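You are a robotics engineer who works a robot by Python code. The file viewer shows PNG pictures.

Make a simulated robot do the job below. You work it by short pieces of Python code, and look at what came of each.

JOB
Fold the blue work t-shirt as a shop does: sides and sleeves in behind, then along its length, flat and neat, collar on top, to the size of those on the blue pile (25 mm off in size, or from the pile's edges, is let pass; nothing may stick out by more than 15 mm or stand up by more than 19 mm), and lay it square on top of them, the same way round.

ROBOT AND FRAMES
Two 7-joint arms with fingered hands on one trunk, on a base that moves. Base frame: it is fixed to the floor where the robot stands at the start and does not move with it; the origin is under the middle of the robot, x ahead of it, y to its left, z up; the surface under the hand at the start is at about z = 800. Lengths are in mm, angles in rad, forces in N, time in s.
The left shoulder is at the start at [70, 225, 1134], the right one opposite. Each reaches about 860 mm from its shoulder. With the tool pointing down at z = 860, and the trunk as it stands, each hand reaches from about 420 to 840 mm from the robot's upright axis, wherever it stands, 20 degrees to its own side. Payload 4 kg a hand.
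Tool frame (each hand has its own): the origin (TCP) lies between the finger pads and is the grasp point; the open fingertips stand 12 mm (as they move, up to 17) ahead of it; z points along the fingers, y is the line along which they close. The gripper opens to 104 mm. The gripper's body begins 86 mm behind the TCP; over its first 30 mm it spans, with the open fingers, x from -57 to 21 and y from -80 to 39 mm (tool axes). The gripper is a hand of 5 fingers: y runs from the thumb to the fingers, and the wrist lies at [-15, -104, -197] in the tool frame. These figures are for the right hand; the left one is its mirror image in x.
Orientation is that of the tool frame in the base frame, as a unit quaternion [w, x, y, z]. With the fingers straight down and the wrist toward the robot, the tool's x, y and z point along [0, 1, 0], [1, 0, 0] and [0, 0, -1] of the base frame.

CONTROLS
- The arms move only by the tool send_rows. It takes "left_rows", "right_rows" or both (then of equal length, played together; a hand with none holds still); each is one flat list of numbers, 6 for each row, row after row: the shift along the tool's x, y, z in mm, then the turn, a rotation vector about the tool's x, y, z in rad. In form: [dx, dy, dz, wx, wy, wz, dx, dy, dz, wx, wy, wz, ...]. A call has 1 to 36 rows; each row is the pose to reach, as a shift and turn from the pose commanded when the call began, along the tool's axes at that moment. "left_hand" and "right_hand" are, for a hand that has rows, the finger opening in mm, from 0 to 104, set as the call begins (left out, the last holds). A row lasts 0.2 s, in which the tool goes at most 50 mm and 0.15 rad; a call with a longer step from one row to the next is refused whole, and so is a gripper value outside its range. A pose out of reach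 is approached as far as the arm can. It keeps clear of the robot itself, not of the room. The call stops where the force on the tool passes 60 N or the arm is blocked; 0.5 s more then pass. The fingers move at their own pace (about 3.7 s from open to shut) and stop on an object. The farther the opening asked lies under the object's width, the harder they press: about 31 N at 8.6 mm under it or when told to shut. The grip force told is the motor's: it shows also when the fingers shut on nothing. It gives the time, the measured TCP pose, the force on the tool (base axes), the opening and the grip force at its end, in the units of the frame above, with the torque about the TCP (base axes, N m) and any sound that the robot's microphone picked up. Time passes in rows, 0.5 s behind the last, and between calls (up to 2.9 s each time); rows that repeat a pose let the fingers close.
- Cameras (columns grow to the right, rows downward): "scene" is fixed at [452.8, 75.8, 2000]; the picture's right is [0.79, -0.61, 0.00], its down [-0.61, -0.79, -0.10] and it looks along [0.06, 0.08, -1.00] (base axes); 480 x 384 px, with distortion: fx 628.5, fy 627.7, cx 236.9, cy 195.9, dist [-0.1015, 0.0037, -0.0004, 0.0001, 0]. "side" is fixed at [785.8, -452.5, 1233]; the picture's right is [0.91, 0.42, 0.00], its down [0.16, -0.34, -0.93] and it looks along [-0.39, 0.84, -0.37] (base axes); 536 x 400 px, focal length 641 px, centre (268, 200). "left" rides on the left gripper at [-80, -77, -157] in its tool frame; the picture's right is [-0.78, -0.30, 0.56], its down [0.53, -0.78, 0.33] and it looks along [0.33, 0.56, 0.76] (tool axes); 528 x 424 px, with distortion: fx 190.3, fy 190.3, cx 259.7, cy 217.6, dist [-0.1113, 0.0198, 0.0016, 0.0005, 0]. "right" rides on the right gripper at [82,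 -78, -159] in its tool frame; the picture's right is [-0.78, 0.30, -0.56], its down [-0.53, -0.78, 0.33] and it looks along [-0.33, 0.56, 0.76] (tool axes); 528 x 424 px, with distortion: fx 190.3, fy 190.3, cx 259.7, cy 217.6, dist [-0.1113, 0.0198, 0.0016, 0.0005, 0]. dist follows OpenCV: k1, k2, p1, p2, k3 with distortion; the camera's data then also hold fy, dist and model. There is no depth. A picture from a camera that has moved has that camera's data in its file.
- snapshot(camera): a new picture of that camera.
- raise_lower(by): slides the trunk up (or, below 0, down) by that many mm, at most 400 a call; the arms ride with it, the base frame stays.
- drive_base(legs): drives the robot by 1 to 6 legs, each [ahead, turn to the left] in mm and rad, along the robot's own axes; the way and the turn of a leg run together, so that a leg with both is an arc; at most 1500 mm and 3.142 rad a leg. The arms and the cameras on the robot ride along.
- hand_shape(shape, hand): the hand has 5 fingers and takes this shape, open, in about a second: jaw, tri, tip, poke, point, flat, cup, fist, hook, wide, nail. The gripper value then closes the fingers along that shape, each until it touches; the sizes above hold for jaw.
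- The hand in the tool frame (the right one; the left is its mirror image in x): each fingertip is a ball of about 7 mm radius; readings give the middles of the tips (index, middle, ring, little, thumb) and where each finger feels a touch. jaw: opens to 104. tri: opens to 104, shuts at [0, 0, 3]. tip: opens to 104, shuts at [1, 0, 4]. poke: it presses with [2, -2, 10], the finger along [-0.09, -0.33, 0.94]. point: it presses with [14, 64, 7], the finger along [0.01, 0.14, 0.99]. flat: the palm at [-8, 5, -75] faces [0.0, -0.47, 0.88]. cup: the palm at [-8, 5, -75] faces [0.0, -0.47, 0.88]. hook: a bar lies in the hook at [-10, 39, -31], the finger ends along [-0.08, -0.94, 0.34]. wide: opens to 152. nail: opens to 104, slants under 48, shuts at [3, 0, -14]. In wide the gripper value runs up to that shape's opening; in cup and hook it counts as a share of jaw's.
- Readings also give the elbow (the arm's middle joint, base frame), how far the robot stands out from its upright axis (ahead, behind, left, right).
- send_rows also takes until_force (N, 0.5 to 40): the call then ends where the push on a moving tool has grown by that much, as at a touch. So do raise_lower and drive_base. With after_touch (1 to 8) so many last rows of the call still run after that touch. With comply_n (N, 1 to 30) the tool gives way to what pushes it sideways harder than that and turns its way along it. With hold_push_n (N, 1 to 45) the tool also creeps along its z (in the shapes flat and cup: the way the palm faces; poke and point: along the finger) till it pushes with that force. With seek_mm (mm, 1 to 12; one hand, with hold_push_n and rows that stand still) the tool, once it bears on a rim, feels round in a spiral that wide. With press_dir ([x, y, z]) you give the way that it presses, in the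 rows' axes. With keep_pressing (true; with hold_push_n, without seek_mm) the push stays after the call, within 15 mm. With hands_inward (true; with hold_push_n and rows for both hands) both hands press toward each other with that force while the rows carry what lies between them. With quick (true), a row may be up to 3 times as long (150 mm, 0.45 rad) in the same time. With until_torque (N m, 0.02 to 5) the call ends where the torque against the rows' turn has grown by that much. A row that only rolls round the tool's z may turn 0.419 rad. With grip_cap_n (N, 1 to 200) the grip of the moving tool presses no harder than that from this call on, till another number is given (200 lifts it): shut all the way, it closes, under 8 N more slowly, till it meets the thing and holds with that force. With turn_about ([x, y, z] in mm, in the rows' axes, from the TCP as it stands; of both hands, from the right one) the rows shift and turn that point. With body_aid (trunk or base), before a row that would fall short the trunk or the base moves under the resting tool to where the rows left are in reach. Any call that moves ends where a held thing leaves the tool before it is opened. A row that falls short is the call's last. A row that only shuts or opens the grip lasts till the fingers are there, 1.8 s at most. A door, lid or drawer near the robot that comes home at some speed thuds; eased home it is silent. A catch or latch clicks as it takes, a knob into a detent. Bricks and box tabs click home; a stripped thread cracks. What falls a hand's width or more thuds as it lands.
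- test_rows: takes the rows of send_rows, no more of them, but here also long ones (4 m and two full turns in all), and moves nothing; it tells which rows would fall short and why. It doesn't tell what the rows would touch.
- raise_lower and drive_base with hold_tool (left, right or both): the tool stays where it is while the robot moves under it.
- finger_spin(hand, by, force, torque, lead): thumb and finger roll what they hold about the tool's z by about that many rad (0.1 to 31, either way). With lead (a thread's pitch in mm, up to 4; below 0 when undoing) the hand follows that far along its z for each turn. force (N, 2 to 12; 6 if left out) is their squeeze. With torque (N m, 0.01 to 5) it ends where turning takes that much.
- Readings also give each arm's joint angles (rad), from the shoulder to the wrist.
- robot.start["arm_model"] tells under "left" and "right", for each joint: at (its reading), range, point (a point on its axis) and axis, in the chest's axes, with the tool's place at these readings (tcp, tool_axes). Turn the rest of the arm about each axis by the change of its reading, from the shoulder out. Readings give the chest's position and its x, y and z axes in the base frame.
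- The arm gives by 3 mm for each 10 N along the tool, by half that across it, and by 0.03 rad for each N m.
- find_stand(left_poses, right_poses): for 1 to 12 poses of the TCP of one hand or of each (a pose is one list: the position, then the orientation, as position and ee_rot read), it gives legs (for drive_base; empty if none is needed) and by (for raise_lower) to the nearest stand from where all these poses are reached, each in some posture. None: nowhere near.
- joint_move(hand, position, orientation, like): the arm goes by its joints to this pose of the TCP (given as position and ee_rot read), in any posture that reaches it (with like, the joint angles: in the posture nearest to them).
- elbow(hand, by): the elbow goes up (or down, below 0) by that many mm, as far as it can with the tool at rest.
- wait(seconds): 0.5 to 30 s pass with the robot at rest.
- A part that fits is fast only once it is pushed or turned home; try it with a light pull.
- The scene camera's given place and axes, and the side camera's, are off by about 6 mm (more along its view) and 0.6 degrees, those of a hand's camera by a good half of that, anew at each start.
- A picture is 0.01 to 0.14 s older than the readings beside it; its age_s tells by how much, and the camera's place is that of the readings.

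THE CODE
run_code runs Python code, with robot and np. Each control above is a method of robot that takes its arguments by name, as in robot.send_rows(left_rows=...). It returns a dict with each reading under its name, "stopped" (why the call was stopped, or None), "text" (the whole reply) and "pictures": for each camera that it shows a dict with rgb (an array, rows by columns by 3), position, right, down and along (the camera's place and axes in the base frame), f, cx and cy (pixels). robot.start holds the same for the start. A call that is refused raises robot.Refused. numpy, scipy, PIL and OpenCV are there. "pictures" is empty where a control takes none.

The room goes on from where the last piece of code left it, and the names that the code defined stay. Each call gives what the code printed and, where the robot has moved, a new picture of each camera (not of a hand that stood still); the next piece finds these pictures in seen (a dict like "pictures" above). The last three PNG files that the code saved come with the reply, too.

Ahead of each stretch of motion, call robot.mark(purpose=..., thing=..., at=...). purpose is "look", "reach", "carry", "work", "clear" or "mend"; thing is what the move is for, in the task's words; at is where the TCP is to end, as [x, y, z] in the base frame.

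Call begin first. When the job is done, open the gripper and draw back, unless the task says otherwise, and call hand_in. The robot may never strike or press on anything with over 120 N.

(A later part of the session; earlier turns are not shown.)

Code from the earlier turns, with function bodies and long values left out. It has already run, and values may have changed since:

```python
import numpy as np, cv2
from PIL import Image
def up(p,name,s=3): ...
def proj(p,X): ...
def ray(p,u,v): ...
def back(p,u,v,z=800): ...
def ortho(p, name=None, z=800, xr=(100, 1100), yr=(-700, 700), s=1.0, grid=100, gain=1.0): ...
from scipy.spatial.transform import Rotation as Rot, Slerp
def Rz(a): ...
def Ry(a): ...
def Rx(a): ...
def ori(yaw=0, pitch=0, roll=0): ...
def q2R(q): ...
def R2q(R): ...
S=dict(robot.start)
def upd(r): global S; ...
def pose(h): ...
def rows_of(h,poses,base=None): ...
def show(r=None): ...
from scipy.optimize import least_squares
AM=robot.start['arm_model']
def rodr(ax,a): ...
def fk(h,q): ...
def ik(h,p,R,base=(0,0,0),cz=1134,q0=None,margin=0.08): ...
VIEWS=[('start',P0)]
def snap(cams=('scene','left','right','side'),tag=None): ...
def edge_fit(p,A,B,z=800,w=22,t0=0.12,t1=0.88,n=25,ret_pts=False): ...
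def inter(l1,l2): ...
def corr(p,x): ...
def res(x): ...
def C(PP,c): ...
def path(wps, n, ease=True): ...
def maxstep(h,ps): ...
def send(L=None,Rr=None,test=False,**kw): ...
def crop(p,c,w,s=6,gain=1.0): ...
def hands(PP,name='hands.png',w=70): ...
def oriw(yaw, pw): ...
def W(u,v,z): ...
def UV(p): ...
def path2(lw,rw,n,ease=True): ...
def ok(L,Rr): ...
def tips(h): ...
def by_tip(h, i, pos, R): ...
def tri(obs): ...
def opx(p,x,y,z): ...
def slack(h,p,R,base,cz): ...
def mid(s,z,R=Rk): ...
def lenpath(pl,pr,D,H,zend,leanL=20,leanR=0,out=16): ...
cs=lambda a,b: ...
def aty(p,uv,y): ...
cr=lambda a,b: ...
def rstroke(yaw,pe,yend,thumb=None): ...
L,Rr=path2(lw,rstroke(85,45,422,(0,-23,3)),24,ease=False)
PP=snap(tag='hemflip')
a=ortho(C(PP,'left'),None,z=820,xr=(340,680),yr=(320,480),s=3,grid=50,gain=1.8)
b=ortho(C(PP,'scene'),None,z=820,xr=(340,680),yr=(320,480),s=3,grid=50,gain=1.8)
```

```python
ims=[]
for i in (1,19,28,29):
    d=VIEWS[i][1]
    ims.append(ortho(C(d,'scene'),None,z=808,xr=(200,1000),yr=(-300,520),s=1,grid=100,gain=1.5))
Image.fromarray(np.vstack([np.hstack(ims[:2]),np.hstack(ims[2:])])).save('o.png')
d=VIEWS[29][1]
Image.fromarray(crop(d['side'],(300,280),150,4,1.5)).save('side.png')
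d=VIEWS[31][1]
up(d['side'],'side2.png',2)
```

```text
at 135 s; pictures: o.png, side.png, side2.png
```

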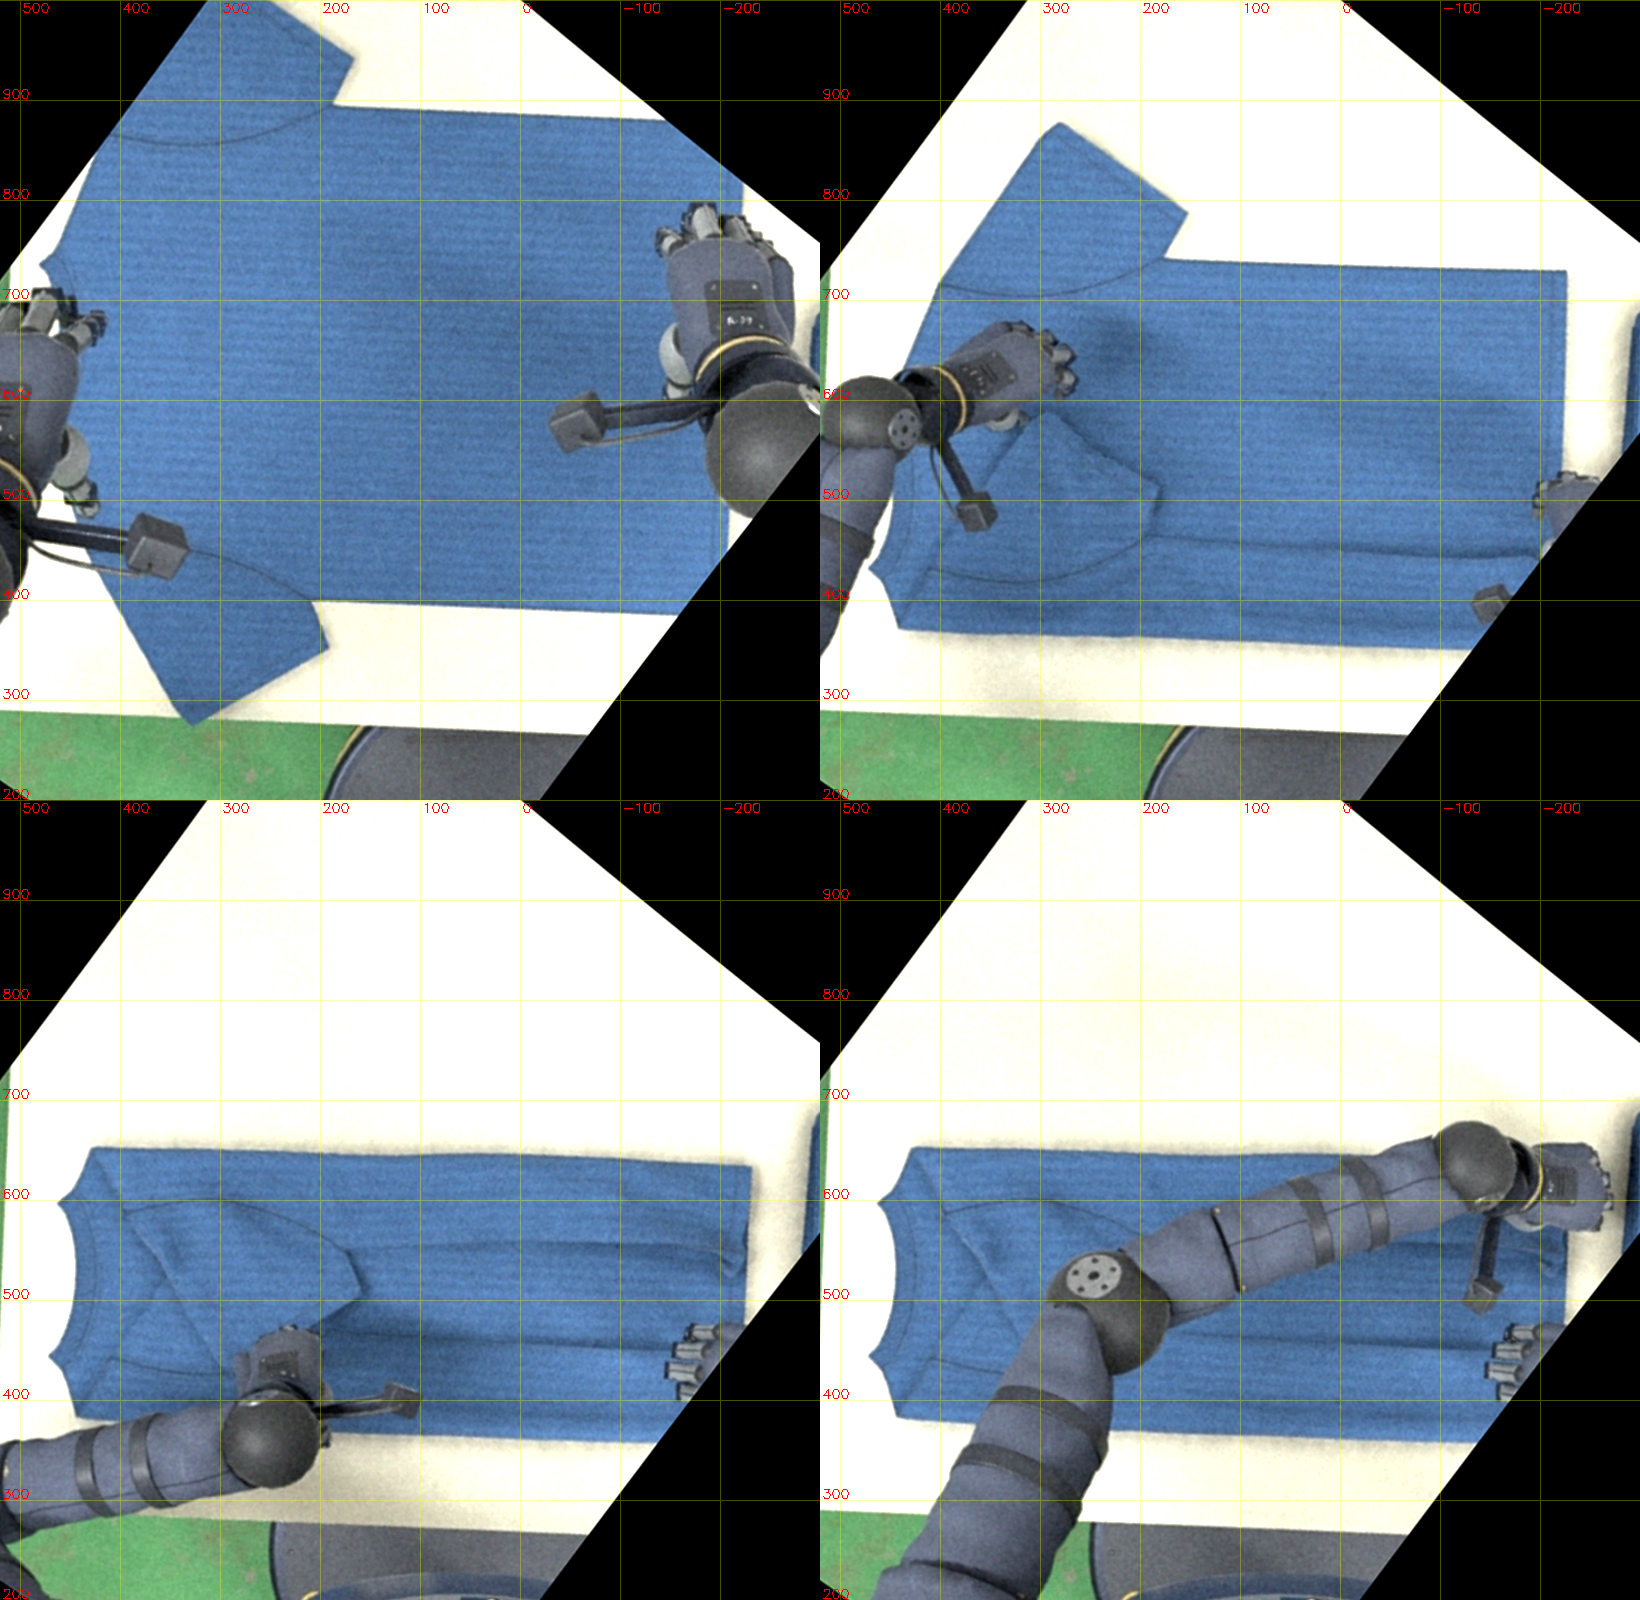

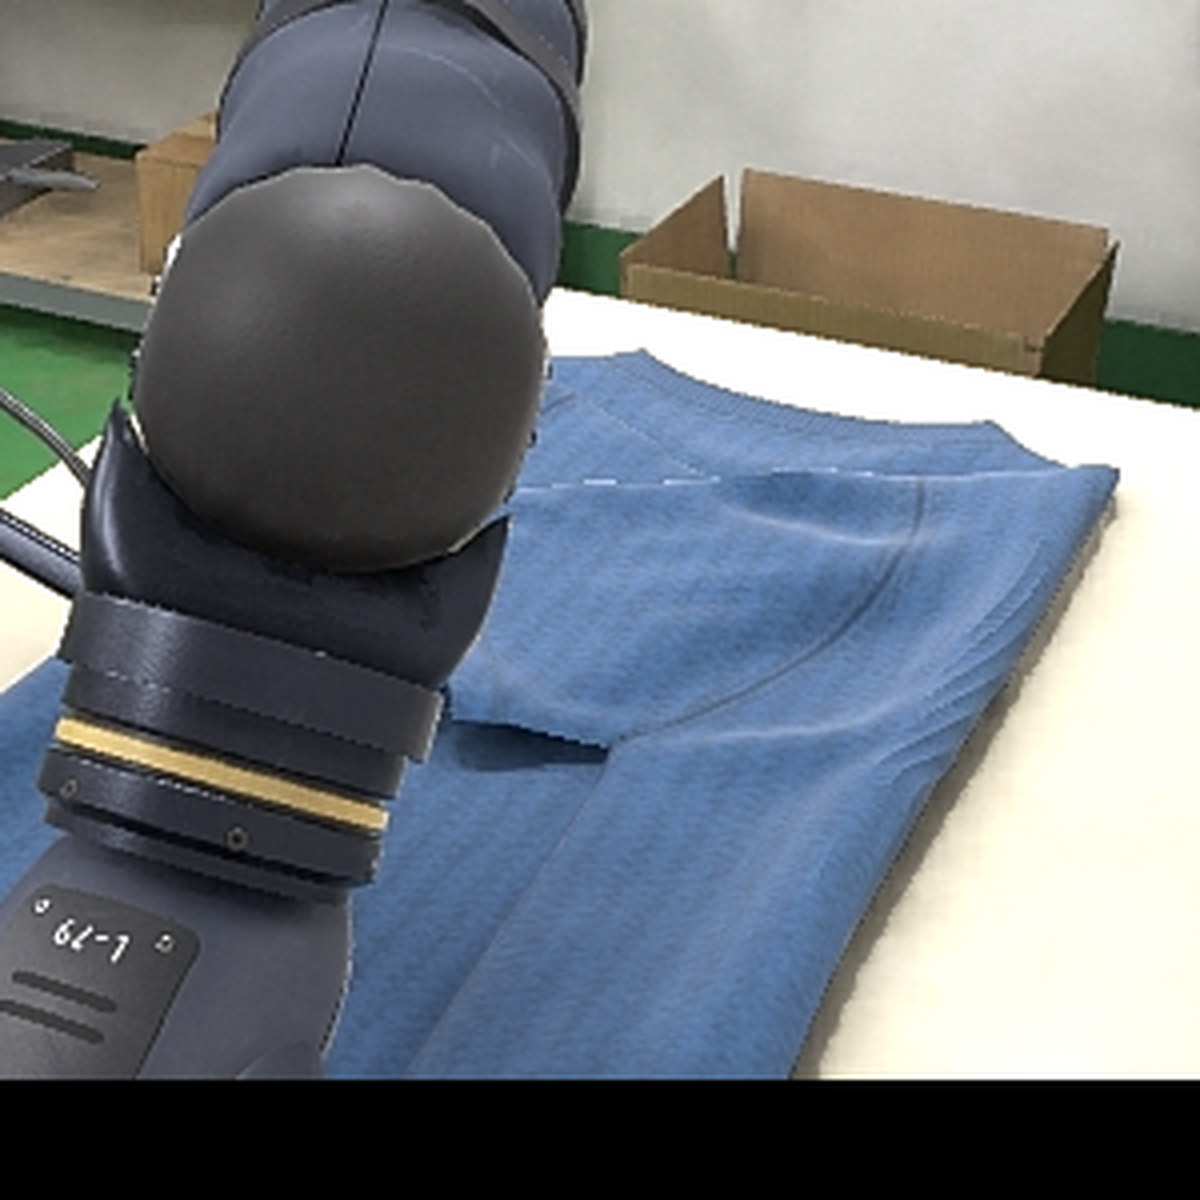

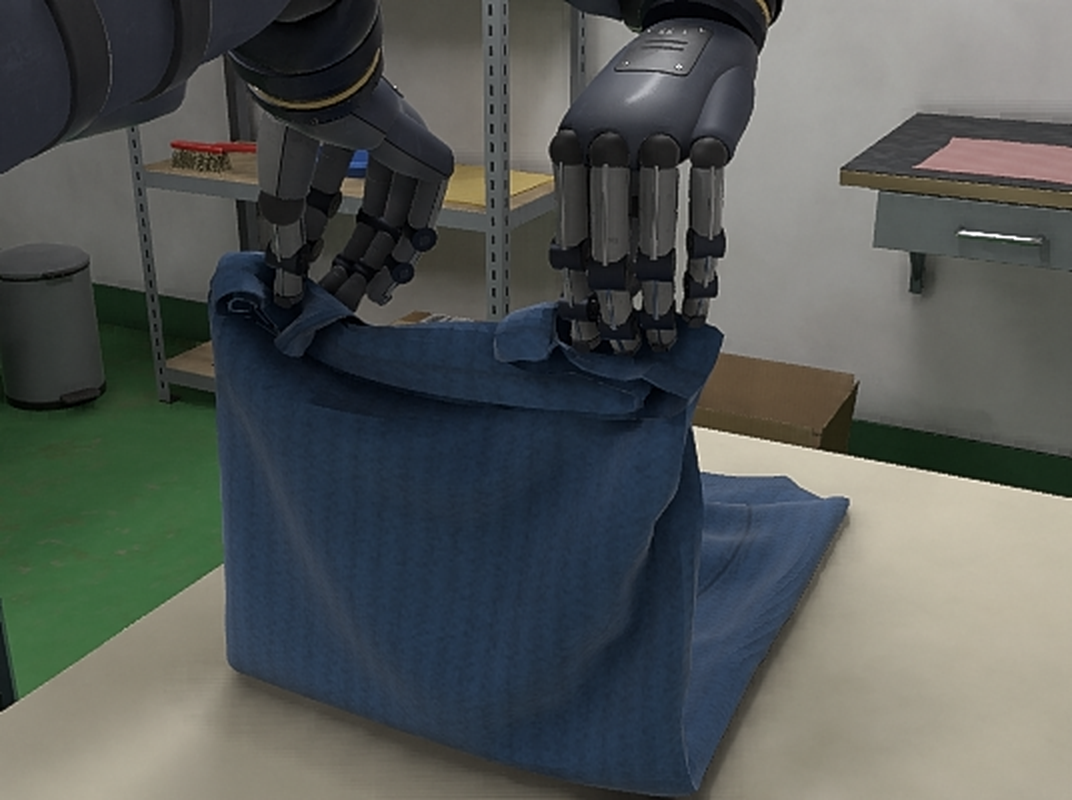

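```python
print(S['stands out'],S['trunk travel left (down, up)'],S['left_joint angles'],S['right_joint angles'])
print(S['left_fingertips'],S['right_fingertips'])
for j in robot.start['arm_model']['right']['joints'] if 'joints' in robot.start['arm_model']['right'] else []: print(j)
ortho(C(PP,'scene'),'o.png',z=818,xr=(340,680),yr=(60,200),s=3,grid=20,gain=1.5)
im=crop(PP['side'],(260,320),130,5,1.5); 
sd=C(PP,'side')
for X in ([370,110,800],[370,110,818],[370,128,836],[650,110,800],[650,110,818],[650,128,836],[510,103,818],[510,122,836],[510,122,800]):
    u,v=proj(sd,X); cv2.circle(im,(int((u-130+.5)*5),int((v-190+.5)*5)),4,(255,0,0),-1)
Image.fromarray(im).save('side.png')
```

```text
[530.0, 270.0, 590.0, 310.0] [-780.0, 160.0] [0.878, 1.141, -1.162, 1.536, 1.595, -1.25, -1.319] [0.672, -0.129, -1.778, 1.372, -1.101, -0.204, 1.829]
[[-6.4, 37.1, 3.7], [10.7, 36.7, 3.7], [26.6, 38.4, 0.3], [42.8, 38.9, -11.4], [0.2, -38.5, 2.9]] [[6.1, 22.9, 4.2], [-10.5, 23.2, 3.8], [-26.2, 24.1, 0.9], [-42.6, 26.9, -12.2], [-1.6, -24.3, 3.1]]
at 135 s; pictures: o.png, side.png
```

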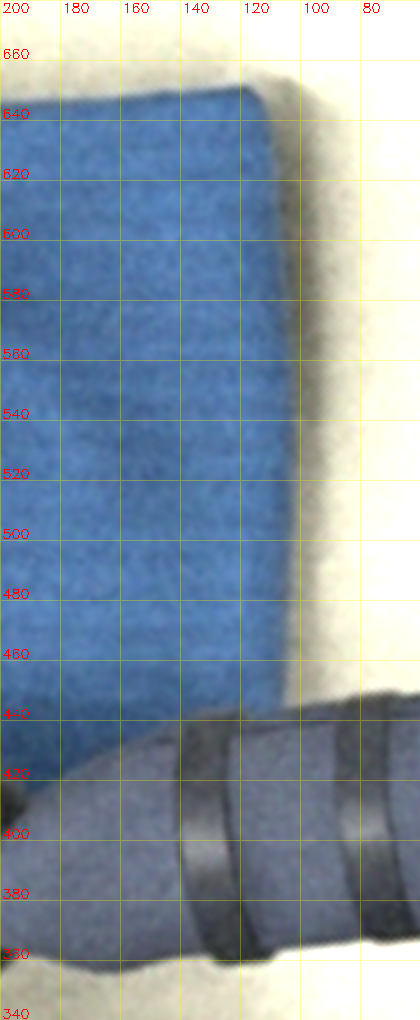

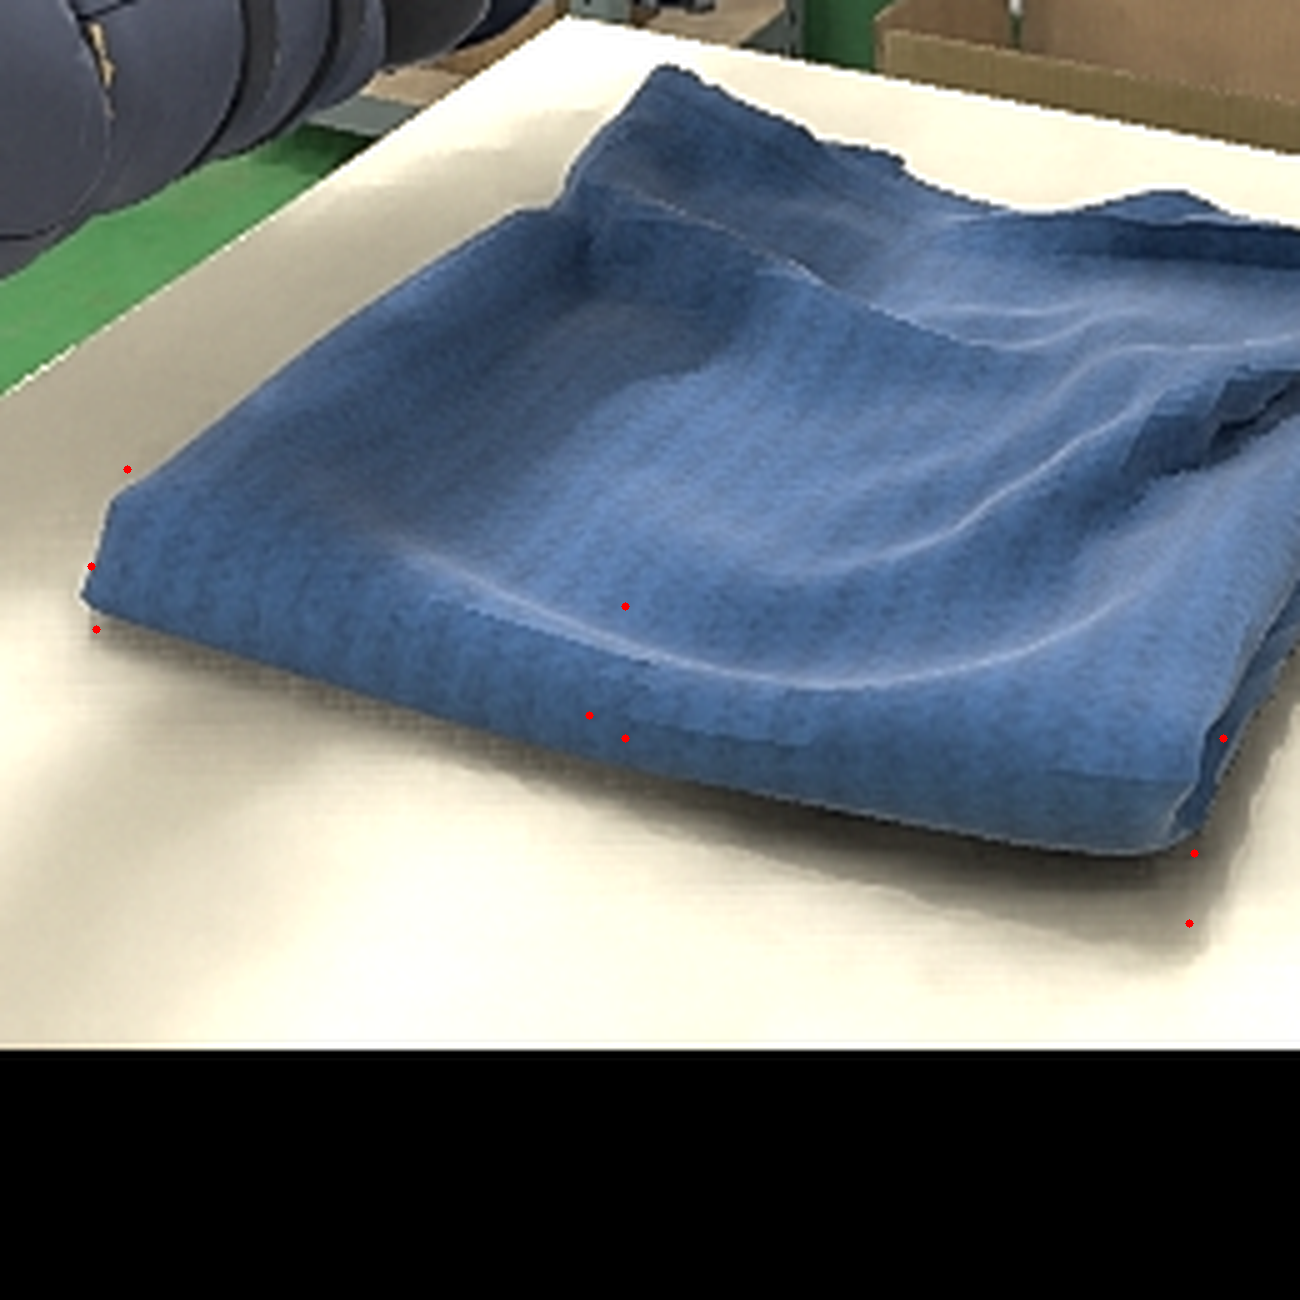

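```python
def G(yaw,pitch,lean): # lean>0: wrists outward
    return ori(yaw,pitch,-lean), ori(yaw,pitch,lean)
Rl,Rr_=G(-91,-10,6)
print(np.round(Rl,2),np.round(Rr_,2))
lw=[pose('left'),([616,330,915],ori(-92,-16,-3)),([616,150,895],Rl),([616,116,872],Rl)]
rw=[pose('right'),([395,300,925],ori(35,20,0)),([400,140,905],ori(-55,0,5)),([402,116,872],Rr_)]
L,Rr=path2(lw,rw,36)
ok(L,Rr)
def pair(c,yaw,pitch,lean,d=214):
    e=Rz(yaw)@np.array([0,1,0.]); a,b=G(yaw,pitch,lean); c=np.array(c,float)
    return (c+e*d/2,a),(c-e*d/2,b)
seq=[([509,116,818],-91,-10,6),([509,116,818],-91,-24,6),([509,90,900],-91,-20,6),([509,60,1000],-91,-10,6),([515,50,1100],-80,0,6),([540,50,1180],-45,15,6),([600,50,1210],0,25,6)]
P=[pair(*s) for s in seq]
ok(L[3::4]+[p[0] for p in P],Rr[3::4]+[p[1] for p in P])
```

```text
[[ 0.99 -0.02 -0.1 ]
 [ 0.   -0.98  0.17]
 [-0.1  -0.17 -0.98]] [[ 0.99 -0.02  0.11]
 [-0.04 -0.98  0.17]
 [ 0.1  -0.17 -0.98]]
["right hand would fall short: row 12, 13, 14, 15, 16, 17, 18, 19, 20, 21, 22, 23, 24, 25, 26, 27, 28, 29, 30, 31, 32, 33, 34, 35, 36 (row 12: the arm would meet the robot's body; short by 14.0 mm and 0.122 rad; another posture of the arm reaches the last pose; with body_aid the robot looks for a place from which the rows are in reach)"] [(np.float64(14.4), 0.009), (np.float64(13.2), 0.112)]
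["right hand would fall short: row 3, 4, 5, 6, 7, 8, 9, 10, 11, 12, 13, 14, 15, 16 (row 3: the arm would meet the robot's body; short by 13.0 mm and 0.105 rad; the last pose is in reach with the trunk moved by -50.0 mm; with body_aid the robot looks for a place from which the rows are in reach)"] [(np.float64(104.4), 0.804), (np.float64(142.4), 0.804)]
at 135 s; pictures: scene, side
```

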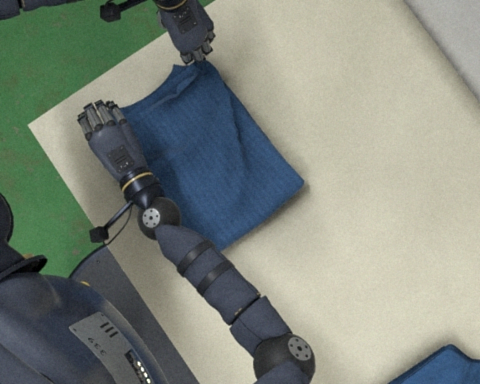

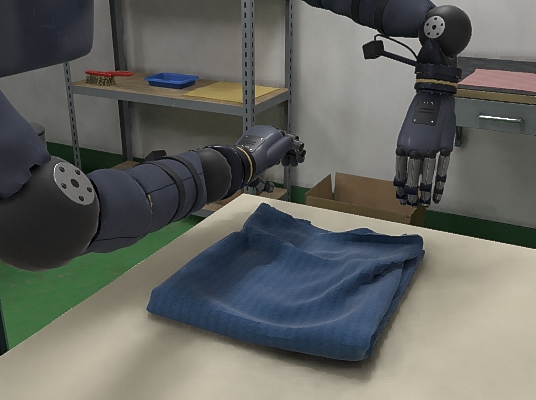

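```python
def okq(L,Rr):
    a={}
    if L is not None: a['left_rows']=rows_of('left',L)
    if Rr is not None: a['right_rows']=rows_of('right',Rr)
    t=robot.test_rows(**a); tx=[l for l in t['text'].split('\n') if 'fingertips' not in l]
    print([x[:400] for x in tx]); return 'every row' in t['text']
for name,rw in (('a',[pose('right'),([410,200,925],ori(60,20,0)),([420,70,915],ori(0,0,0)),([402,116,872],Rr_)]),
                ('b',[pose('right'),([400,230,920],ori(60,10,0)),([420,110,905],ori(-10,-10,0)),([402,116,872],Rr_)]),
                ('c',[pose('right'),([400,150,920],ori(60,10,0)),([430,20,905],ori(-30,0,0)),([402,116,872],Rr_)])):
    L,Rr=path2(lw,rw,36); print(name); okq(None,Rr); okq(L,Rr)
print(AM['right']['range'])
```

```text
a
["right hand would fall short: row 14, 15, 16, 17, 18, 19, 20, 21, 22, 23, 24, 25, 26, 27, 28, 29, 30, 31, 32, 33, 34, 35, 36 (row 14: the arm would meet the robot's body; short by 14.0 mm and 0.087 rad; another posture of the arm reaches the last pose; with body_aid the robot looks for a place from which the rows are in reach)"]
["right hand would fall short: row 14, 15, 16, 17, 18, 19, 20, 21, 22, 23, 24, 25, 26, 27, 28, 29, 30, 31, 32, 33, 34, 35, 36 (row 14: the arm would meet the robot's body; short by 14.0 mm and 0.087 rad; another posture of the arm reaches the last pose; with body_aid the robot looks for a place from which the rows are in reach)"]
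b
["right hand would fall short: row 14, 15, 16, 17, 18, 19, 20, 21, 22, 23, 24, 25, 26, 27, 28, 29, 30, 31, 32, 33, 34, 35, 36 (row 14: the arm would meet the robot's body; short by 15.0 mm and 0.122 rad; another posture of the arm reaches the last pose; with body_aid the robot looks for a place from which the rows are in reach)"]
["right hand would fall short: row 14, 15, 16, 17, 18, 19, 20, 21, 22, 23, 24, 25, 26, 27, 28, 29, 30, 31, 32, 33, 34, 35, 36 (row 14: the arm would meet the robot's body; short by 15.0 mm and 0.122 rad; another posture of the arm reaches the last pose; with body_aid the robot looks for a place from which the rows are in reach)"]
c
["right hand would fall short: row 15, 16, 17, 18, 19, 20, 21, 22, 23, 24, 25, 26, 27, 28, 29, 30, 31, 32, 33, 34, 35, 36 (row 15: the arm would meet the robot's body; short by 11.0 mm and 0.087 rad; another posture of the arm reaches the last pose; with body_aid the robot looks for a place from which the rows are in reach)"]
["right hand would fall short: row 15, 16, 17, 18, 19, 20, 21, 22, 23, 24, 25, 26, 27, 28, 29, 30, 31, 32, 33, 34, 35, 36 (row 15: the arm would meet the robot's body; short by 11.0 mm and 0.087 rad; another posture of the arm reaches the last pose; with body_aid the robot looks for a place from which the rows are in reach)"]
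[[-1.15192, 2.96706], [-0.40143, 2.56563], [-2.56563, 2.56563], [0.03491, 2.51327], [-2.86234, 2.86234], [-2.00713, 2.00713], [-3.00197, 3.00197]]
at 135 s; pictures: scene, side
```

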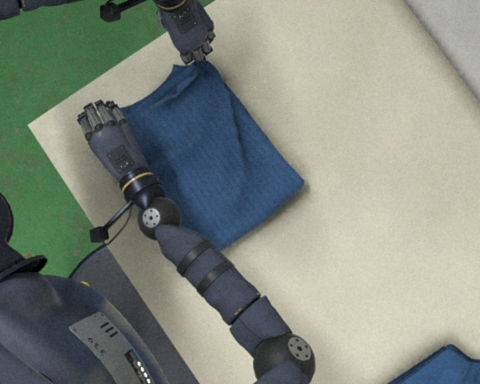

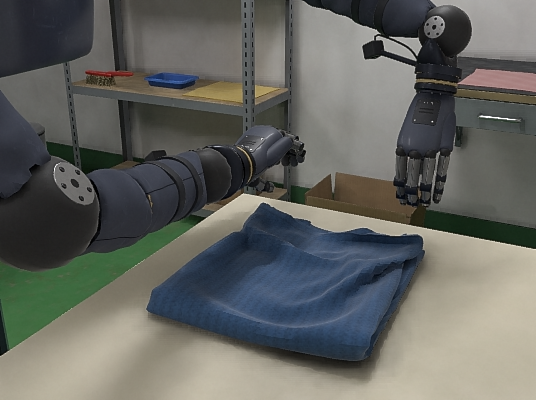

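```python
lw=[pose('left'),([625,400,905],ori(-92,-18,-2)),([630,290,905],ori(-92,-15,-4)),([616,116,872],Rl)]
for name,rw in (('a',[pose('right'),([450,220,915],ori(50,15,0)),([490,80,900],ori(-15,-5,0)),([402,116,872],Rr_)]),
                ('b',[pose('right'),([480,220,915],ori(45,15,0)),([500,70,900],ori(-25,-10,0)),([402,116,872],Rr_)])):
    L,Rr=path2(lw,rw,36); print(name); okq(None,Rr); okq(L,Rr)
    okq(L[3::4]+[p[0] for p in P],Rr[3::4]+[p[1] for p in P])
```

```text
a
['right hand would fall short: row 29, 30, 31, 32, 33, 34, 35, 36 (row 29: joint 6, 7 at its end (1 is at the shoulder); short by 7.0 mm and 0.087 rad; another posture of the arm reaches the last pose; with body_aid the robot looks for a place from which the rows are in reach)']
['right hand would fall short: row 29, 30, 31, 32, 33, 34, 35, 36 (row 29: joint 6, 7 at its end (1 is at the shoulder); short by 7.0 mm and 0.087 rad; another posture of the arm reaches the last pose; with body_aid the robot looks for a place from which the rows are in reach)']
['right hand would fall short: row 8, 9, 10, 11, 12, 13, 14, 15, 16 (row 8: joint 6, 7 at its end (1 is at the shoulder); short by 34.0 mm and 0.367 rad; the last pose is in reach with the trunk moved by -50.0 mm; with body_aid the robot looks for a place from which the rows are in reach)']
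b
['right hand would fall short: row 30, 31, 32, 33, 34, 35, 36 (row 30: joint 6, 7 at its end (1 is at the shoulder); short by 13.0 mm and 0.105 rad; another posture of the arm reaches the last pose; with body_aid the robot looks for a place from which the rows are in reach)']
['right hand would fall short: row 30, 31, 32, 33, 34, 35, 36 (row 30: joint 6, 7 at its end (1 is at the shoulder); short by 13.0 mm and 0.105 rad; another posture of the arm reaches the last pose; with body_aid the robot looks for a place from which the rows are in reach)']
['right hand would fall short: row 8, 9, 10, 11, 12, 13, 14, 15, 16 (row 8: joint 6, 7 at its end (1 is at the shoulder); short by 34.0 mm and 0.297 rad; the last pose is in reach with the trunk moved by -50.0 mm; with body_aid the robot looks for a place from which the rows are in reach)']
at 135 s; pictures: scene, side
```

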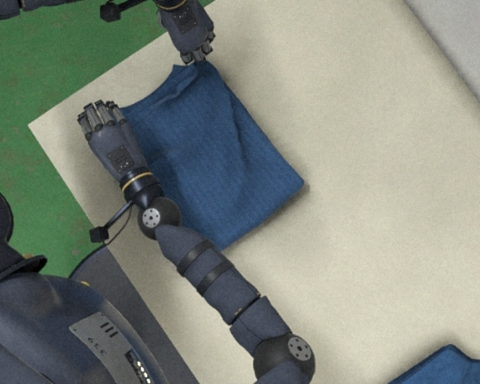

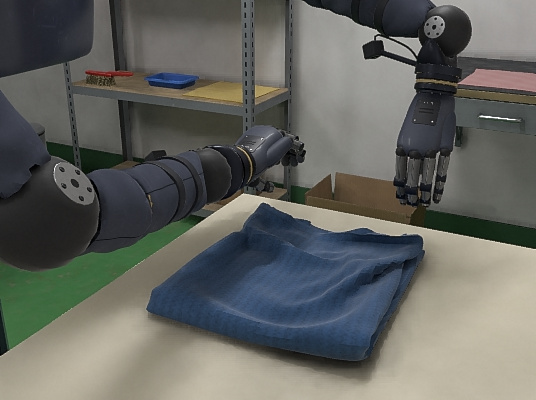

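```python
base=(146.6,67.6,0); cz=1285
q=np.array(S['right_joint angles'])
for p,R in Rr[::3]+[Rr[-1]]:
    q,e,el=ik('right',p,R,base,cz,q); print(np.round(p),np.round(q,2),round(e,1),np.round(el))
rng=np.random.default_rng(0)
sols=[]
for k in range(40):
    rg=np.array(AM['right']['range']); q0=rng.uniform(rg[:,0],rg[:,1])
    q,e,el=ik('right',[402,116,818],Rr_,base,cz,q0)
    if e<3: sols.append((np.round(q,2),np.round(el)))
for s in sorted(sols,key=lambda s:s[0][2]): print(s)
```

```text
[405. 410. 894.] [ 0.75 -0.12 -1.84  1.42 -0.96 -0.29  1.79] 0.0 [ 434. -100. 1043.]
[425. 367. 901.] [ 0.91 -0.05 -1.96  1.62 -0.6  -0.54  1.66] 0.0 [ 472. -122. 1078.]
[448. 316. 908.] [ 1.02  0.02 -1.99  1.81 -0.34 -0.79  1.57] 0.0 [ 494. -147. 1106.]
[469. 261. 913.] [ 1.09  0.09 -1.98  1.96 -0.11 -1.04  1.52] 0.0 [ 506. -168. 1126.]
[482. 208. 915.] [ 1.1   0.13 -1.93  2.05  0.07 -1.3   1.53] 0.0 [ 508. -181. 1130.]
[490. 152. 913.] [ 1.04  0.21 -1.85  2.12  0.16 -1.55  1.67] 0.0 [ 496. -207. 1115.]
[497. 101. 908.] [ 0.97  0.27 -1.73  2.14  0.29 -1.75  1.83] 0.0 [ 481. -227. 1100.]
[500.  72. 902.] [ 0.89  0.27 -1.59  2.09  0.42 -1.92  1.99] 0.0 [ 467. -228. 1082.]
[495.  71. 896.] [ 1.07  0.19 -1.75  2.01  0.71 -1.93  2.5 ] 0.0 [ 503. -201. 1126.]
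[473.  75. 889.] [ 1.13  0.1  -1.84  1.96  0.9  -1.93  2.92] 4.3 [ 513. -172. 1140.]
[444.  87. 882.] [ 0.95  0.15 -1.69  1.86  0.82 -1.93  2.92] 60.6 [ 482. -186. 1091.]
[417. 104. 875.] [ 0.65  0.17 -1.51  1.83  0.56 -1.93  2.92] 103.0 [ 417. -194. 1025.]
[402. 116. 872.] [ 0.36  0.15 -1.36  1.83  0.21 -1.93  2.92] 118.1 [ 335. -186.  978.]
(array([ 1.3 , -0.32, -2.25,  1.69, -1.74,  1.48,  0.63]), array([ 510.,  -38., 1189.]))
(array([ 1.14, -0.22, -2.11,  1.69, -1.9 ,  1.68,  0.58]), array([ 501.,  -70., 1142.]))
(array([ 0.89, -0.1 , -1.9 ,  1.69, -2.17,  1.93,  0.45]), array([ 467., -105., 1076.]))
(array([ 0.89, -0.1 , -1.9 ,  1.69, -2.17,  1.93,  0.45]), array([ 467., -105., 1076.]))
(array([ 0.89, -0.1 , -1.9 ,  1.69,  0.97, -1.93, -2.69]), array([ 467., -105., 1076.]))
(array([ 0.89, -0.1 , -1.9 ,  1.69,  0.97, -1.93, -2.69]), array([ 467., -105., 1076.]))
(array([ 0.89, -0.1 , -1.9 ,  1.69, -2.17,  1.93,  0.45]), array([ 467., -105., 1076.]))
at 135 s; pictures: none, as the robot has not moved
```

```python
def best(h,p,R,base,cz,q0):
    m=AM[h]; Rb=Rz(base[2]); c=np.array([base[0],base[1],cz])
    pl=Rb.T@(np.array(p,float)-c); Rl=Rb.T@R
    rg=np.array(m['range']); mid=rg.mean(1); half=(rg[:,1]-rg[:,0])/2
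    def f(q):
        a,b,_=fk(h,q); mg=np.minimum(q-rg[:,0],rg[:,1]-q)
        return np.r_[a-pl,300*Rot.from_matrix(b.T@Rl).as_rotvec(),0.1*(q-q0),3*np.exp(-mg/0.3)]
    s=least_squares(f,np.clip(q0,rg[:,0]+.02,rg[:,1]-.02),bounds=(rg[:,0],rg[:,1]),max_nfev=80)
    mg=np.minimum(s.x-rg[:,0],rg[:,1]-s.x); pts=fk(h,s.x)[2]
    return s.x,np.linalg.norm(s.fun[:6]),Rb@pts[3]+c,mg.min(),int(mg.argmin())+1
seq=[([509,116,870],-91,-10,6,0),([509,116,818],-91,-10,6,0),([509,116,818],-91,-24,6,0),([509,80,900],-91,-20,6,0),([509,40,980],-91,-15,6,0),([509,30,1040],-91,-15,6,0),([509,30,1200],-91,-15,6,160),([540,50,1200],-45,5,6,160),([600,50,1210],0,25,6,160)]
for base,cz in (((146.6,67.6,0),1285),((60,67.6,0),1285),((146.6,67.6,-20),1285),((146.6,67.6,15),1285)):
    print(base,cz)
    ql=np.array(S['left_joint angles']); qr=np.array([1.3,-0.32,-2.25,1.69,-1.74,1.48,0.63])
    for s in seq:
        a,b=pair(*s[:4])
        ql,el,El,ml,jl=best('left',*a,base,cz+s[4],ql); qr,er,Er,mr,jr=best('right',*b,base,cz+s[4],qr)
        print(s,'L',round(el),np.round(El),round(ml,2),jl,'R',round(er),np.round(Er),round(mr,2),jr)
```

```text
(146.6, 67.6, 0) 1285
([509, 116, 870], -91, -10, 6, 0) L 0 [ 482.  433. 1147.] 0.9 2 R 0 [ 516.  -68. 1176.] 0.18 2
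([509, 116, 818], -91, -10, 6, 0) L 0 [ 473.  419. 1119.] 0.85 2 R 0 [ 496.  -76. 1129.] 0.21 2
([509, 116, 818], -91, -24, 6, 0) L 0 [ 496.  381. 1133.] 0.73 2 R 0 [ 502. -133. 1120.] 0.38 2
([509, 80, 900], -91, -20, 6, 0) L 0 [ 517.  382. 1182.] 0.74 2 R 0 [ 538. -128. 1212.] 0.37 2
([509, 40, 980], -91, -15, 6, 0) L 0 [ 532.  372. 1229.] 0.71 2 R 0 [ 544. -131. 1316.] 0.24 4
([509, 30, 1040], -91, -15, 6, 0) L 0 [ 538.  366. 1275.] 0.69 2 R 0 [ 528. -143. 1394.] 0.17 4
([509, 30, 1200], -91, -15, 6, 160) L 0 [ 538.  366. 1435.] 0.69 2 R 0 [ 528. -143. 1554.] 0.17 4
([540, 50, 1200], -45, 5, 6, 160) L 0 [ 441.  525. 1374.] 0.4 4 R 0 [ 512. -135. 1591.] 0.02 4
([600, 50, 1210], 0, 25, 6, 160) L 0 [ 348.  450. 1186.] 0.05 4 R 14 [ 493. -268. 1588.] 0.0 5
(60, 67.6, 0) 1285
([509, 116, 870], -91, -10, 6, 0) L 0 [ 424.  377. 1160.] 0.72 2 R 0 [ 442.  -89. 1200.] 0.25 2
([509, 116, 818], -91, -10, 6, 0) L 0 [ 417.  355. 1134.] 0.65 2 R 0 [ 425.  -92. 1150.] 0.26 2
([509, 116, 818], -91, -24, 6, 0) L 0 [ 428.  317. 1145.] 0.54 2 R 0 [ 427. -152. 1141.] 0.44 2
([509, 80, 900], -91, -20, 6, 0) L 0 [ 444.  329. 1190.] 0.57 2 R 0 [ 456. -160. 1234.] 0.46 2
([509, 40, 980], -91, -15, 6, 0) L 0 [ 455.  325. 1233.] 0.56 2 R 0 [ 457. -170. 1334.] 0.43 4
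([509, 30, 1040], -91, -15, 6, 0) L 0 [ 459.  320. 1273.] 0.55 2 R 0 [ 439. -182. 1401.] 0.36 4
([509, 30, 1200], -91, -15, 6, 160) L 0 [ 459.  320. 1433.] 0.55 2 R 0 [ 439. -182. 1561.] 0.36 4
([540, 50, 1200], -45, 5, 6, 160) L 0 [ 382.  494. 1376.] 0.73 4 R 0 [ 431. -199. 1574.] 0.22 4
([600, 50, 1210], 0, 25, 6, 160) L 0 [ 374.  499. 1360.] 0.31 4 R 10 [ 398. -314. 1559.] 0.0 5
(146.6, 67.6, -20) 1285
([509, 116, 870], -91, -10, 6, 0) L 0 [ 524.  453. 1163.] 0.69 4 R 0 [ 419. -116. 1124.] 0.0 2
([509, 116, 818], -91, -10, 6, 0) L 0 [ 519.  441. 1137.] 0.81 4 R 0 [ 398. -115. 1091.] 0.02 2
([509, 116, 818], -91, -24, 6, 0) L 0 [ 550.  403. 1147.] 0.83 4 R 0 [ 399. -171. 1085.] 0.19 2
([509, 80, 900], -91, -20, 6, 0) L 0 [ 570.  400. 1190.] 0.7 4 R 0 [ 448. -180. 1179.] 0.16 2
([509, 40, 980], -91, -15, 6, 0) L 0 [ 586.  389. 1231.] 0.63 4 R 0 [ 465. -187. 1288.] 0.17 2
([509, 30, 1040], -91, -15, 6, 0) L 0 [ 594.  383. 1273.] 0.61 4 R 0 [ 454. -193. 1368.] 0.2 2
([509, 30, 1200], -91, -15, 6, 160) L 0 [ 594.  383. 1433.] 0.61 4 R 0 [ 454. -193. 1528.] 0.2 2
([540, 50, 1200], -45, 5, 6, 160) L 0 [ 466.  532. 1414.] 0.13 4 R 0 [ 442. -205. 1561.] 0.23 4
([600, 50, 1210], 0, 25, 6, 160) L 56 [ 573.  425. 1437.] 0.0 4 R 7 [ 410. -287. 1585.] 0.0 5
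(146.6, 67.6, 15) 1285
([509, 116, 870], -91, -10, 6, 0) L 0 [ 440.  399. 1147.] 0.52 2 R 0 [ 569.  -19. 1194.] 0.36 2
([509, 116, 818], -91, -10, 6, 0) L 0 [ 431.  380. 1119.] 0.47 2 R 0 [ 554.  -31. 1145.] 0.38 2
([509, 116, 818], -91, -24, 6, 0) L 0 [ 443.  342. 1126.] 0.35 2 R 0 [ 561.  -90. 1130.] 0.47 6
([509, 80, 900], -91, -20, 6, 0) L 0 [ 463.  350. 1172.] 0.36 2 R 0 [ 591.  -77. 1217.] 0.26 4
([509, 40, 980], -91, -15, 6, 0) L 0 [ 478.  344. 1222.] 0.33 2 R 0 [ 597.  -77. 1317.] 0.08 4
([509, 30, 1040], -91, -15, 6, 0) L 0 [ 484.  339. 1267.] 0.31 2 R 0 [ 581.  -93. 1396.] 0.0 4
([509, 30, 1200], -91, -15, 6, 160) L 0 [ 484.  339. 1427.] 0.31 2 R 0 [ 581.  -93. 1556.] 0.0 4
([540, 50, 1200], -45, 5, 6, 160) L 0 [ 405.  508. 1371.] 0.63 4 R 34 [ 564.  -56. 1580.] 0.0 4
([600, 50, 1210], 0, 25, 6, 160) L 0 [ 403.  502. 1354.] 0.24 4 R 56 [ 555. -277. 1536.] 0.0 3
at 135 s; pictures: none, as the robot has not moved
```

```python
def emu(poses,base,dz=0):
    # world poses -> poses as they would be if the base (now at S) stood at 'base' with the trunk dz higher
    b0=S['robot x, y, heading']; Rb=Rz(np.degrees(b0[2]))@Rz(-base[2]); out=[]
    for i,(p,R) in enumerate(poses):
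        d=dz[i] if hasattr(dz,'__len__') else dz
        out.append((Rb@(np.array(p,float)-[base[0],base[1],d])+[b0[0],b0[1],0],Rb@R))
    return out
def pair(c,yaw,pitch,lean,toe=(0,0),d=214):
    e=Rz(yaw)@np.array([0,1,0.]); c=np.array(c,float)
    return (c+e*d/2,ori(yaw-toe[0],pitch,-lean)),(c-e*d/2,ori(yaw+toe[1],pitch,lean))
import io,contextlib
def tq(L,Rr):
    a={}
    if L is not None: a['left_rows']=rows_of('left',L)
    if Rr is not None: a['right_rows']=rows_of('right',Rr)
    t=robot.test_rows(**a); return [l[:210] for l in t['text'].split('\n') if 'fingertips' not in l]
for base in ((46,67.6,0),(10,67.6,0),(46,150,0),(46,67.6,12)):
  for toe in ((0,0),(0,15),(0,25)):
    seq=[([509,116,870],-91,-10,5,0),([509,116,818],-91,-10,5,0),([509,116,818],-91,-24,5,0),([509,80,900],-91,-20,5,0),([509,40,980],-91,-15,5,0),([509,30,1040],-91,-15,5,0),([540,50,1200],-45,5,5,160),([580,50,1210],0,25,5,160)]
    P=[pair(*s[:4],toe=toe) for s in seq]; dz=[0,0]+[s[4] for s in seq]
    l=[([600,380,905],ori(-92,-18,-2)),([620,260,905],ori(-92,-15,-4))]+[p[0] for p in P]
    r_=[([390,220,915],ori(45,15,0)),([420,100,900],ori(-25,-10,0))]+[p[1] for p in P]
    print(base,toe,tq(emu(l,base,dz),emu(r_,base,dz)))
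```

```text
(46, 67.6, 0) (0, 0) ['right hand would fall short: row 3, 4, 5, 6, 7, 8, 9 (row 3: joint 6, 7 at its end (1 is at the shoulder); short by 12.0 mm and 0.401 rad; another posture of the arm reaches the last pose; with body_aid the rob']
(46, 67.6, 0) (0, 15) ['right hand would fall short: row 3, 7, 8, 9 (row 3: joint 6, 7 at its end (1 is at the shoulder); short by 3.0 mm and 0.07 rad; another posture of the arm reaches the last pose; with body_aid the robot looks fo']
(46, 67.6, 0) (0, 25) ['right hand would fall short: row 8 (row 8: joint 6, 7 at its end (1 is at the shoulder); short by 61.0 mm and 0.0 rad; another posture of the arm reaches the last pose; with body_aid the robot looks for a place']
(10, 67.6, 0) (0, 0) ['right hand would fall short: row 3, 4, 6, 7, 8, 9 (row 3: joint 6, 7 at its end (1 is at the shoulder); short by 7.0 mm and 0.209 rad; another posture of the arm reaches the last pose; with body_aid the robot l']
(10, 67.6, 0) (0, 15) ['right hand would fall short: row 7, 8 (row 7: joint 6, 7 at its end (1 is at the shoulder); short by 31.0 mm and 0.035 rad; another posture of the arm reaches the last pose; with body_aid the robot looks for a ']
(10, 67.6, 0) (0, 25) ['every row is in reach']
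(46, 150, 0) (0, 0) ['right hand would fall short: row 3, 4, 5, 6, 7, 8, 9 (row 3: joint 6, 7 at its end (1 is at the shoulder); short by 11.0 mm and 0.367 rad; another posture of the arm reaches the last pose; with body_aid the rob']
(46, 150, 0) (0, 15) ['right hand would fall short: row 3, 7, 8 (row 3: joint 6, 7 at its end (1 is at the shoulder); short by 3.0 mm and 0.052 rad; another posture of the arm reaches the last pose; with body_aid the robot looks for ']
(46, 150, 0) (0, 25) ['every row is in reach']
(46, 67.6, 12) (0, 0) ['left hand would fall short: row 4, 5, 6 (row 4: the arm is stretched; short by 7.0 mm and 0.0 rad; another posture of the arm reaches the last pose; with body_aid the robot looks for a place from which the rows', 'right hand would fall short: row 9, 10 (row 9: joint 4 at its end (1 is at the shoulder); short by 26.0 mm and 1.815 rad; another posture of the arm reaches the last pose; with body_aid the robot looks for a pl']
(46, 67.6, 12) (0, 15) ['left hand would fall short: row 4, 5, 6 (row 4: the arm is stretched; short by 7.0 mm and 0.0 rad; another posture of the arm reaches the last pose; with body_aid the robot looks for a place from which the rows', 'right hand would fall short: row 3, 4, 6, 7, 8, 9, 10 (row 3: joint 6, 7 at its end (1 is at the shoulder); short by 11.0 mm and 0.279 rad; another posture of the arm reaches the last pose; with body_aid the ro']
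(46, 67.6, 12) (0, 25) ['left hand would fall short: row 4, 5, 6 (row 4: the arm is stretched; short by 7.0 mm and 0.0 rad; another posture of the arm reaches the last pose; with body_aid the robot looks for a place from which the rows', 'right hand would fall short: row 3, 7, 8, 9, 10 (row 3: joint 6, 7 at its end (1 is at the shoulder); short by 5.0 mm and 0.087 rad; another posture of the arm reaches the last pose; with body_aid the robot loo']
at 135 s; pictures: scene, side
```

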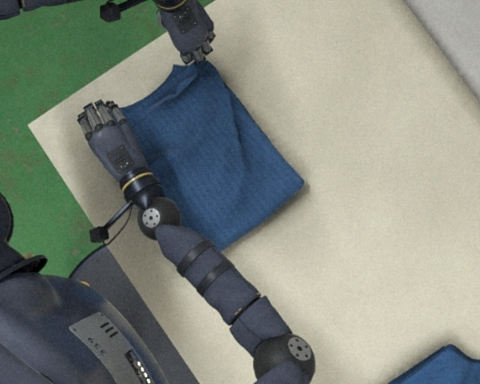

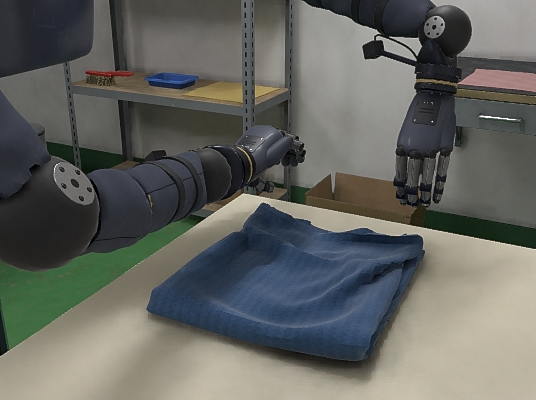

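```python
def pair(c,yaw,pitch,lean=(0,0),toe=(0,0),d=214):
    e=Rz(yaw)@np.array([0,1,0.]); c=np.array(c,float)
    return (c+e*d/2,ori(yaw-toe[0],pitch,-lean[0])),(c-e*d/2,ori(yaw+toe[1],pitch,lean[1]))
for base in ((15,67.6,0),):
  for toe in ((0,15),(0,20)):
   for lean in ((2,4),):
    for lift in ([([515,70,900],-91,-20,0),([530,25,980],-91,-15,0),([545,0,1040],-91,-15,0)],
                 [([515,70,900],-91,-24,0),([530,25,980],-91,-24,0),([545,0,1040],-88,-24,0)],
                 [([515,80,900],-91,-15,0),([530,50,980],-88,-5,0),([545,40,1040],-84,0,0)]):
        seq=[([509,116,870],-91,-10,0),([509,116,818],-91,-10,0),([509,116,818],-91,-24,0)]+lift+[([540,50,1200],-45,5,160),([560,50,1210],0,25,160)]
        P=[pair(*s[:3],lean,toe) for s in seq]; dz=[0,0]+[s[3] for s in seq]
        l=[([560,380,905],ori(-92,-18,-2)),([600,260,905],ori(-92,-15,-2))]+[p[0] for p in P]
        r_=[([340,250,915],ori(45,15,0)),([390,120,900],ori(-25,-10,0))]+[p[1] for p in P]
        print(base,toe,lift[-1],tq(emu(l,base,dz),emu(r_,base,dz)))
# lay-down, from several stands
toe=(0,15); lean=(2,4)
for B2 in ((15,-400,0),(15,-330,0),(-30,-330,0),(15,-280,-10),(-30,-400,0)):
    seq=[([700,-433,1210],-3,20),([690,-433,1170],-3,20),([560,-426,1090],-3,25),([430,-420,950],-3,35),([360,-416,862],-3,42)]
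    P=[pair(*s,lean,toe) for s in seq]
    l0=emu([([600,260,905],ori(-92,-15,-2)),pair([540,50,1200],-45,5,lean,toe)[0]],(15,67.6,0),[0,160]); r0=emu([([340,250,915],ori(45,15,0)),pair([540,50,1200],-45,5,lean,toe)[1]],(15,67.6,0),[0,160])
    print(B2,tq(l0+emu([p[0] for p in P],B2,160),r0+emu([p[1] for p in P],B2,160)))
```

```text
(15, 67.6, 0) (0, 15) ([545, 0, 1040], -91, -15, 0) ['every row is in reach']
(15, 67.6, 0) (0, 15) ([545, 0, 1040], -88, -24, 0) ['left hand would fall short: row 8 (row 8: the arm is stretched; short by 12.0 mm and 0.017 rad; another posture of the arm reaches the last pose; with body_aid the robot looks for a place from which the rows ar']
(15, 67.6, 0) (0, 15) ([545, 40, 1040], -84, 0, 0) ['right hand would fall short: row 7 (row 7: joint 6, 7 at its end (1 is at the shoulder); short by 34.0 mm and 0.07 rad; another posture of the arm reaches the last pose; with body_aid the robot looks for a plac']
(15, 67.6, 0) (0, 20) ([545, 0, 1040], -91, -15, 0) ['every row is in reach']
(15, 67.6, 0) (0, 20) ([545, 0, 1040], -88, -24, 0) ['left hand would fall short: row 8 (row 8: the arm is stretched; short by 12.0 mm and 0.017 rad; another posture of the arm reaches the last pose; with body_aid the robot looks for a place from which the rows ar']
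(15, 67.6, 0) (0, 20) ([545, 40, 1040], -84, 0, 0) ['every row is in reach']
(15, -400, 0) ['every row is in reach']
(15, -330, 0) ['every row is in reach']
(-30, -330, 0) ['every row is in reach']
(15, -280, -10) ['every row is in reach']
(-30, -400, 0) ['every row is in reach']
at 135 s; pictures: scene, side
```

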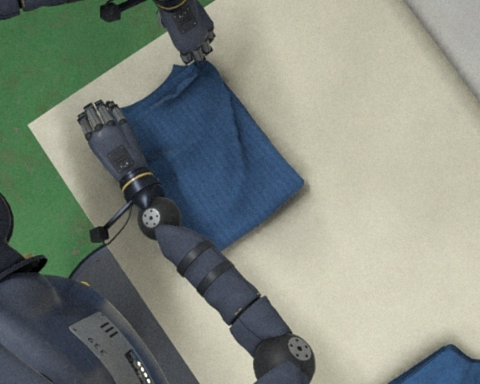

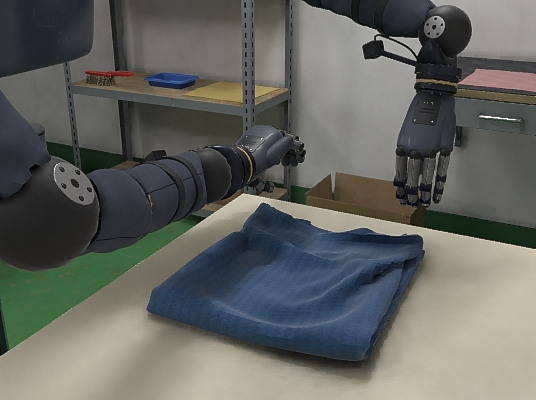

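```python
robot.mark(purpose='reach',thing='fold edge of the blue t-shirt',at=[616,116,872])
r=upd(robot.drive_base(legs=[[-130,0]])); show(r)
toe=(0,17); lean=(2,4)
a,b=pair([509,116,875],-91,-10,lean,toe)
lw=[pose('left'),([540,380,905],ori(-92,-18,-1)),([600,250,905],ori(-92,-14,-2)),a]
rw=[pose('right'),([330,270,915],ori(45,15,0)),([390,140,905],ori(-25,-5,2)),b]
L,Rr=path2(lw,rw,30)
if ok(L,Rr):
    r=send(L,Rr,left_hand=36,right_hand=36)
    PP=snap(tag='foldpre')
    a=ortho(C(PP,'left'),None,z=818,xr=(340,680),yr=(60,200),s=3,grid=20,gain=1.5)
    b=ortho(C(PP,'right'),None,z=818,xr=(340,680),yr=(60,200),s=3,grid=20,gain=2.0)
    Image.fromarray(np.hstack([a,b])).save('o.png')
    Image.fromarray(crop(PP['side'],(260,290),130,4,1.3)).save('side.png')
    print(tips('left'),tips('right'))
```

```text
stopped: None t 136.1 base [17.9, 69.3, -0.002] chest [22.6, 69.0, 1284.9]
left [485.2, 466.6, 890.7] ypr [-92.2 -20.2  -0.4] F [-0.6, -2.0, -0.1] w 58.9 gf 0.0 elbow [214.0, 586.0, 1192.0]
right [271.8, 421.8, 891.5] ypr [84.9 45.3  0.3] F [-0.9, -1.0, -0.5] w 31.3 gf 0.1 elbow [288.0, -94.0, 1028.0]
['every row is in reach'] [(np.float64(16.1), 0.009), (np.float64(18.7), 0.125)]
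stopped: None t 142.7 base [17.7, 69.3, -0.002] chest [19.5, 68.8, 1284.7]
left [613.3, 114.1, 876.3] ypr [-91.   -9.9  -1.8] F [-1.6, -0.8, 0.6] w 36.5 gf 0.0 elbow [378.0, 350.0, 1133.0]
right [400.0, 117.9, 876.4] ypr [-73.8  -9.9   4.4] F [-2.9, -1.0, 0.4] w 35.4 gf 0.0 elbow [363.0, -134.0, 1101.0]
[[606.7  90.8 868.5]
 [624.6  89.5 868.2]
 [640.   88.8 870.6]
 [655.8  83.8 881.7]
 [613.1 140.8 878.1]] [[412.3  96.4 869.1]
 [395.7  92.2 867.2]
 [381.3  86.5 868.9]
 [366.7  78.2 880.5]
 [393.2 143.6 877.9]]
at 143 s; pictures: scene, right, left, side, o.png, side.png
```

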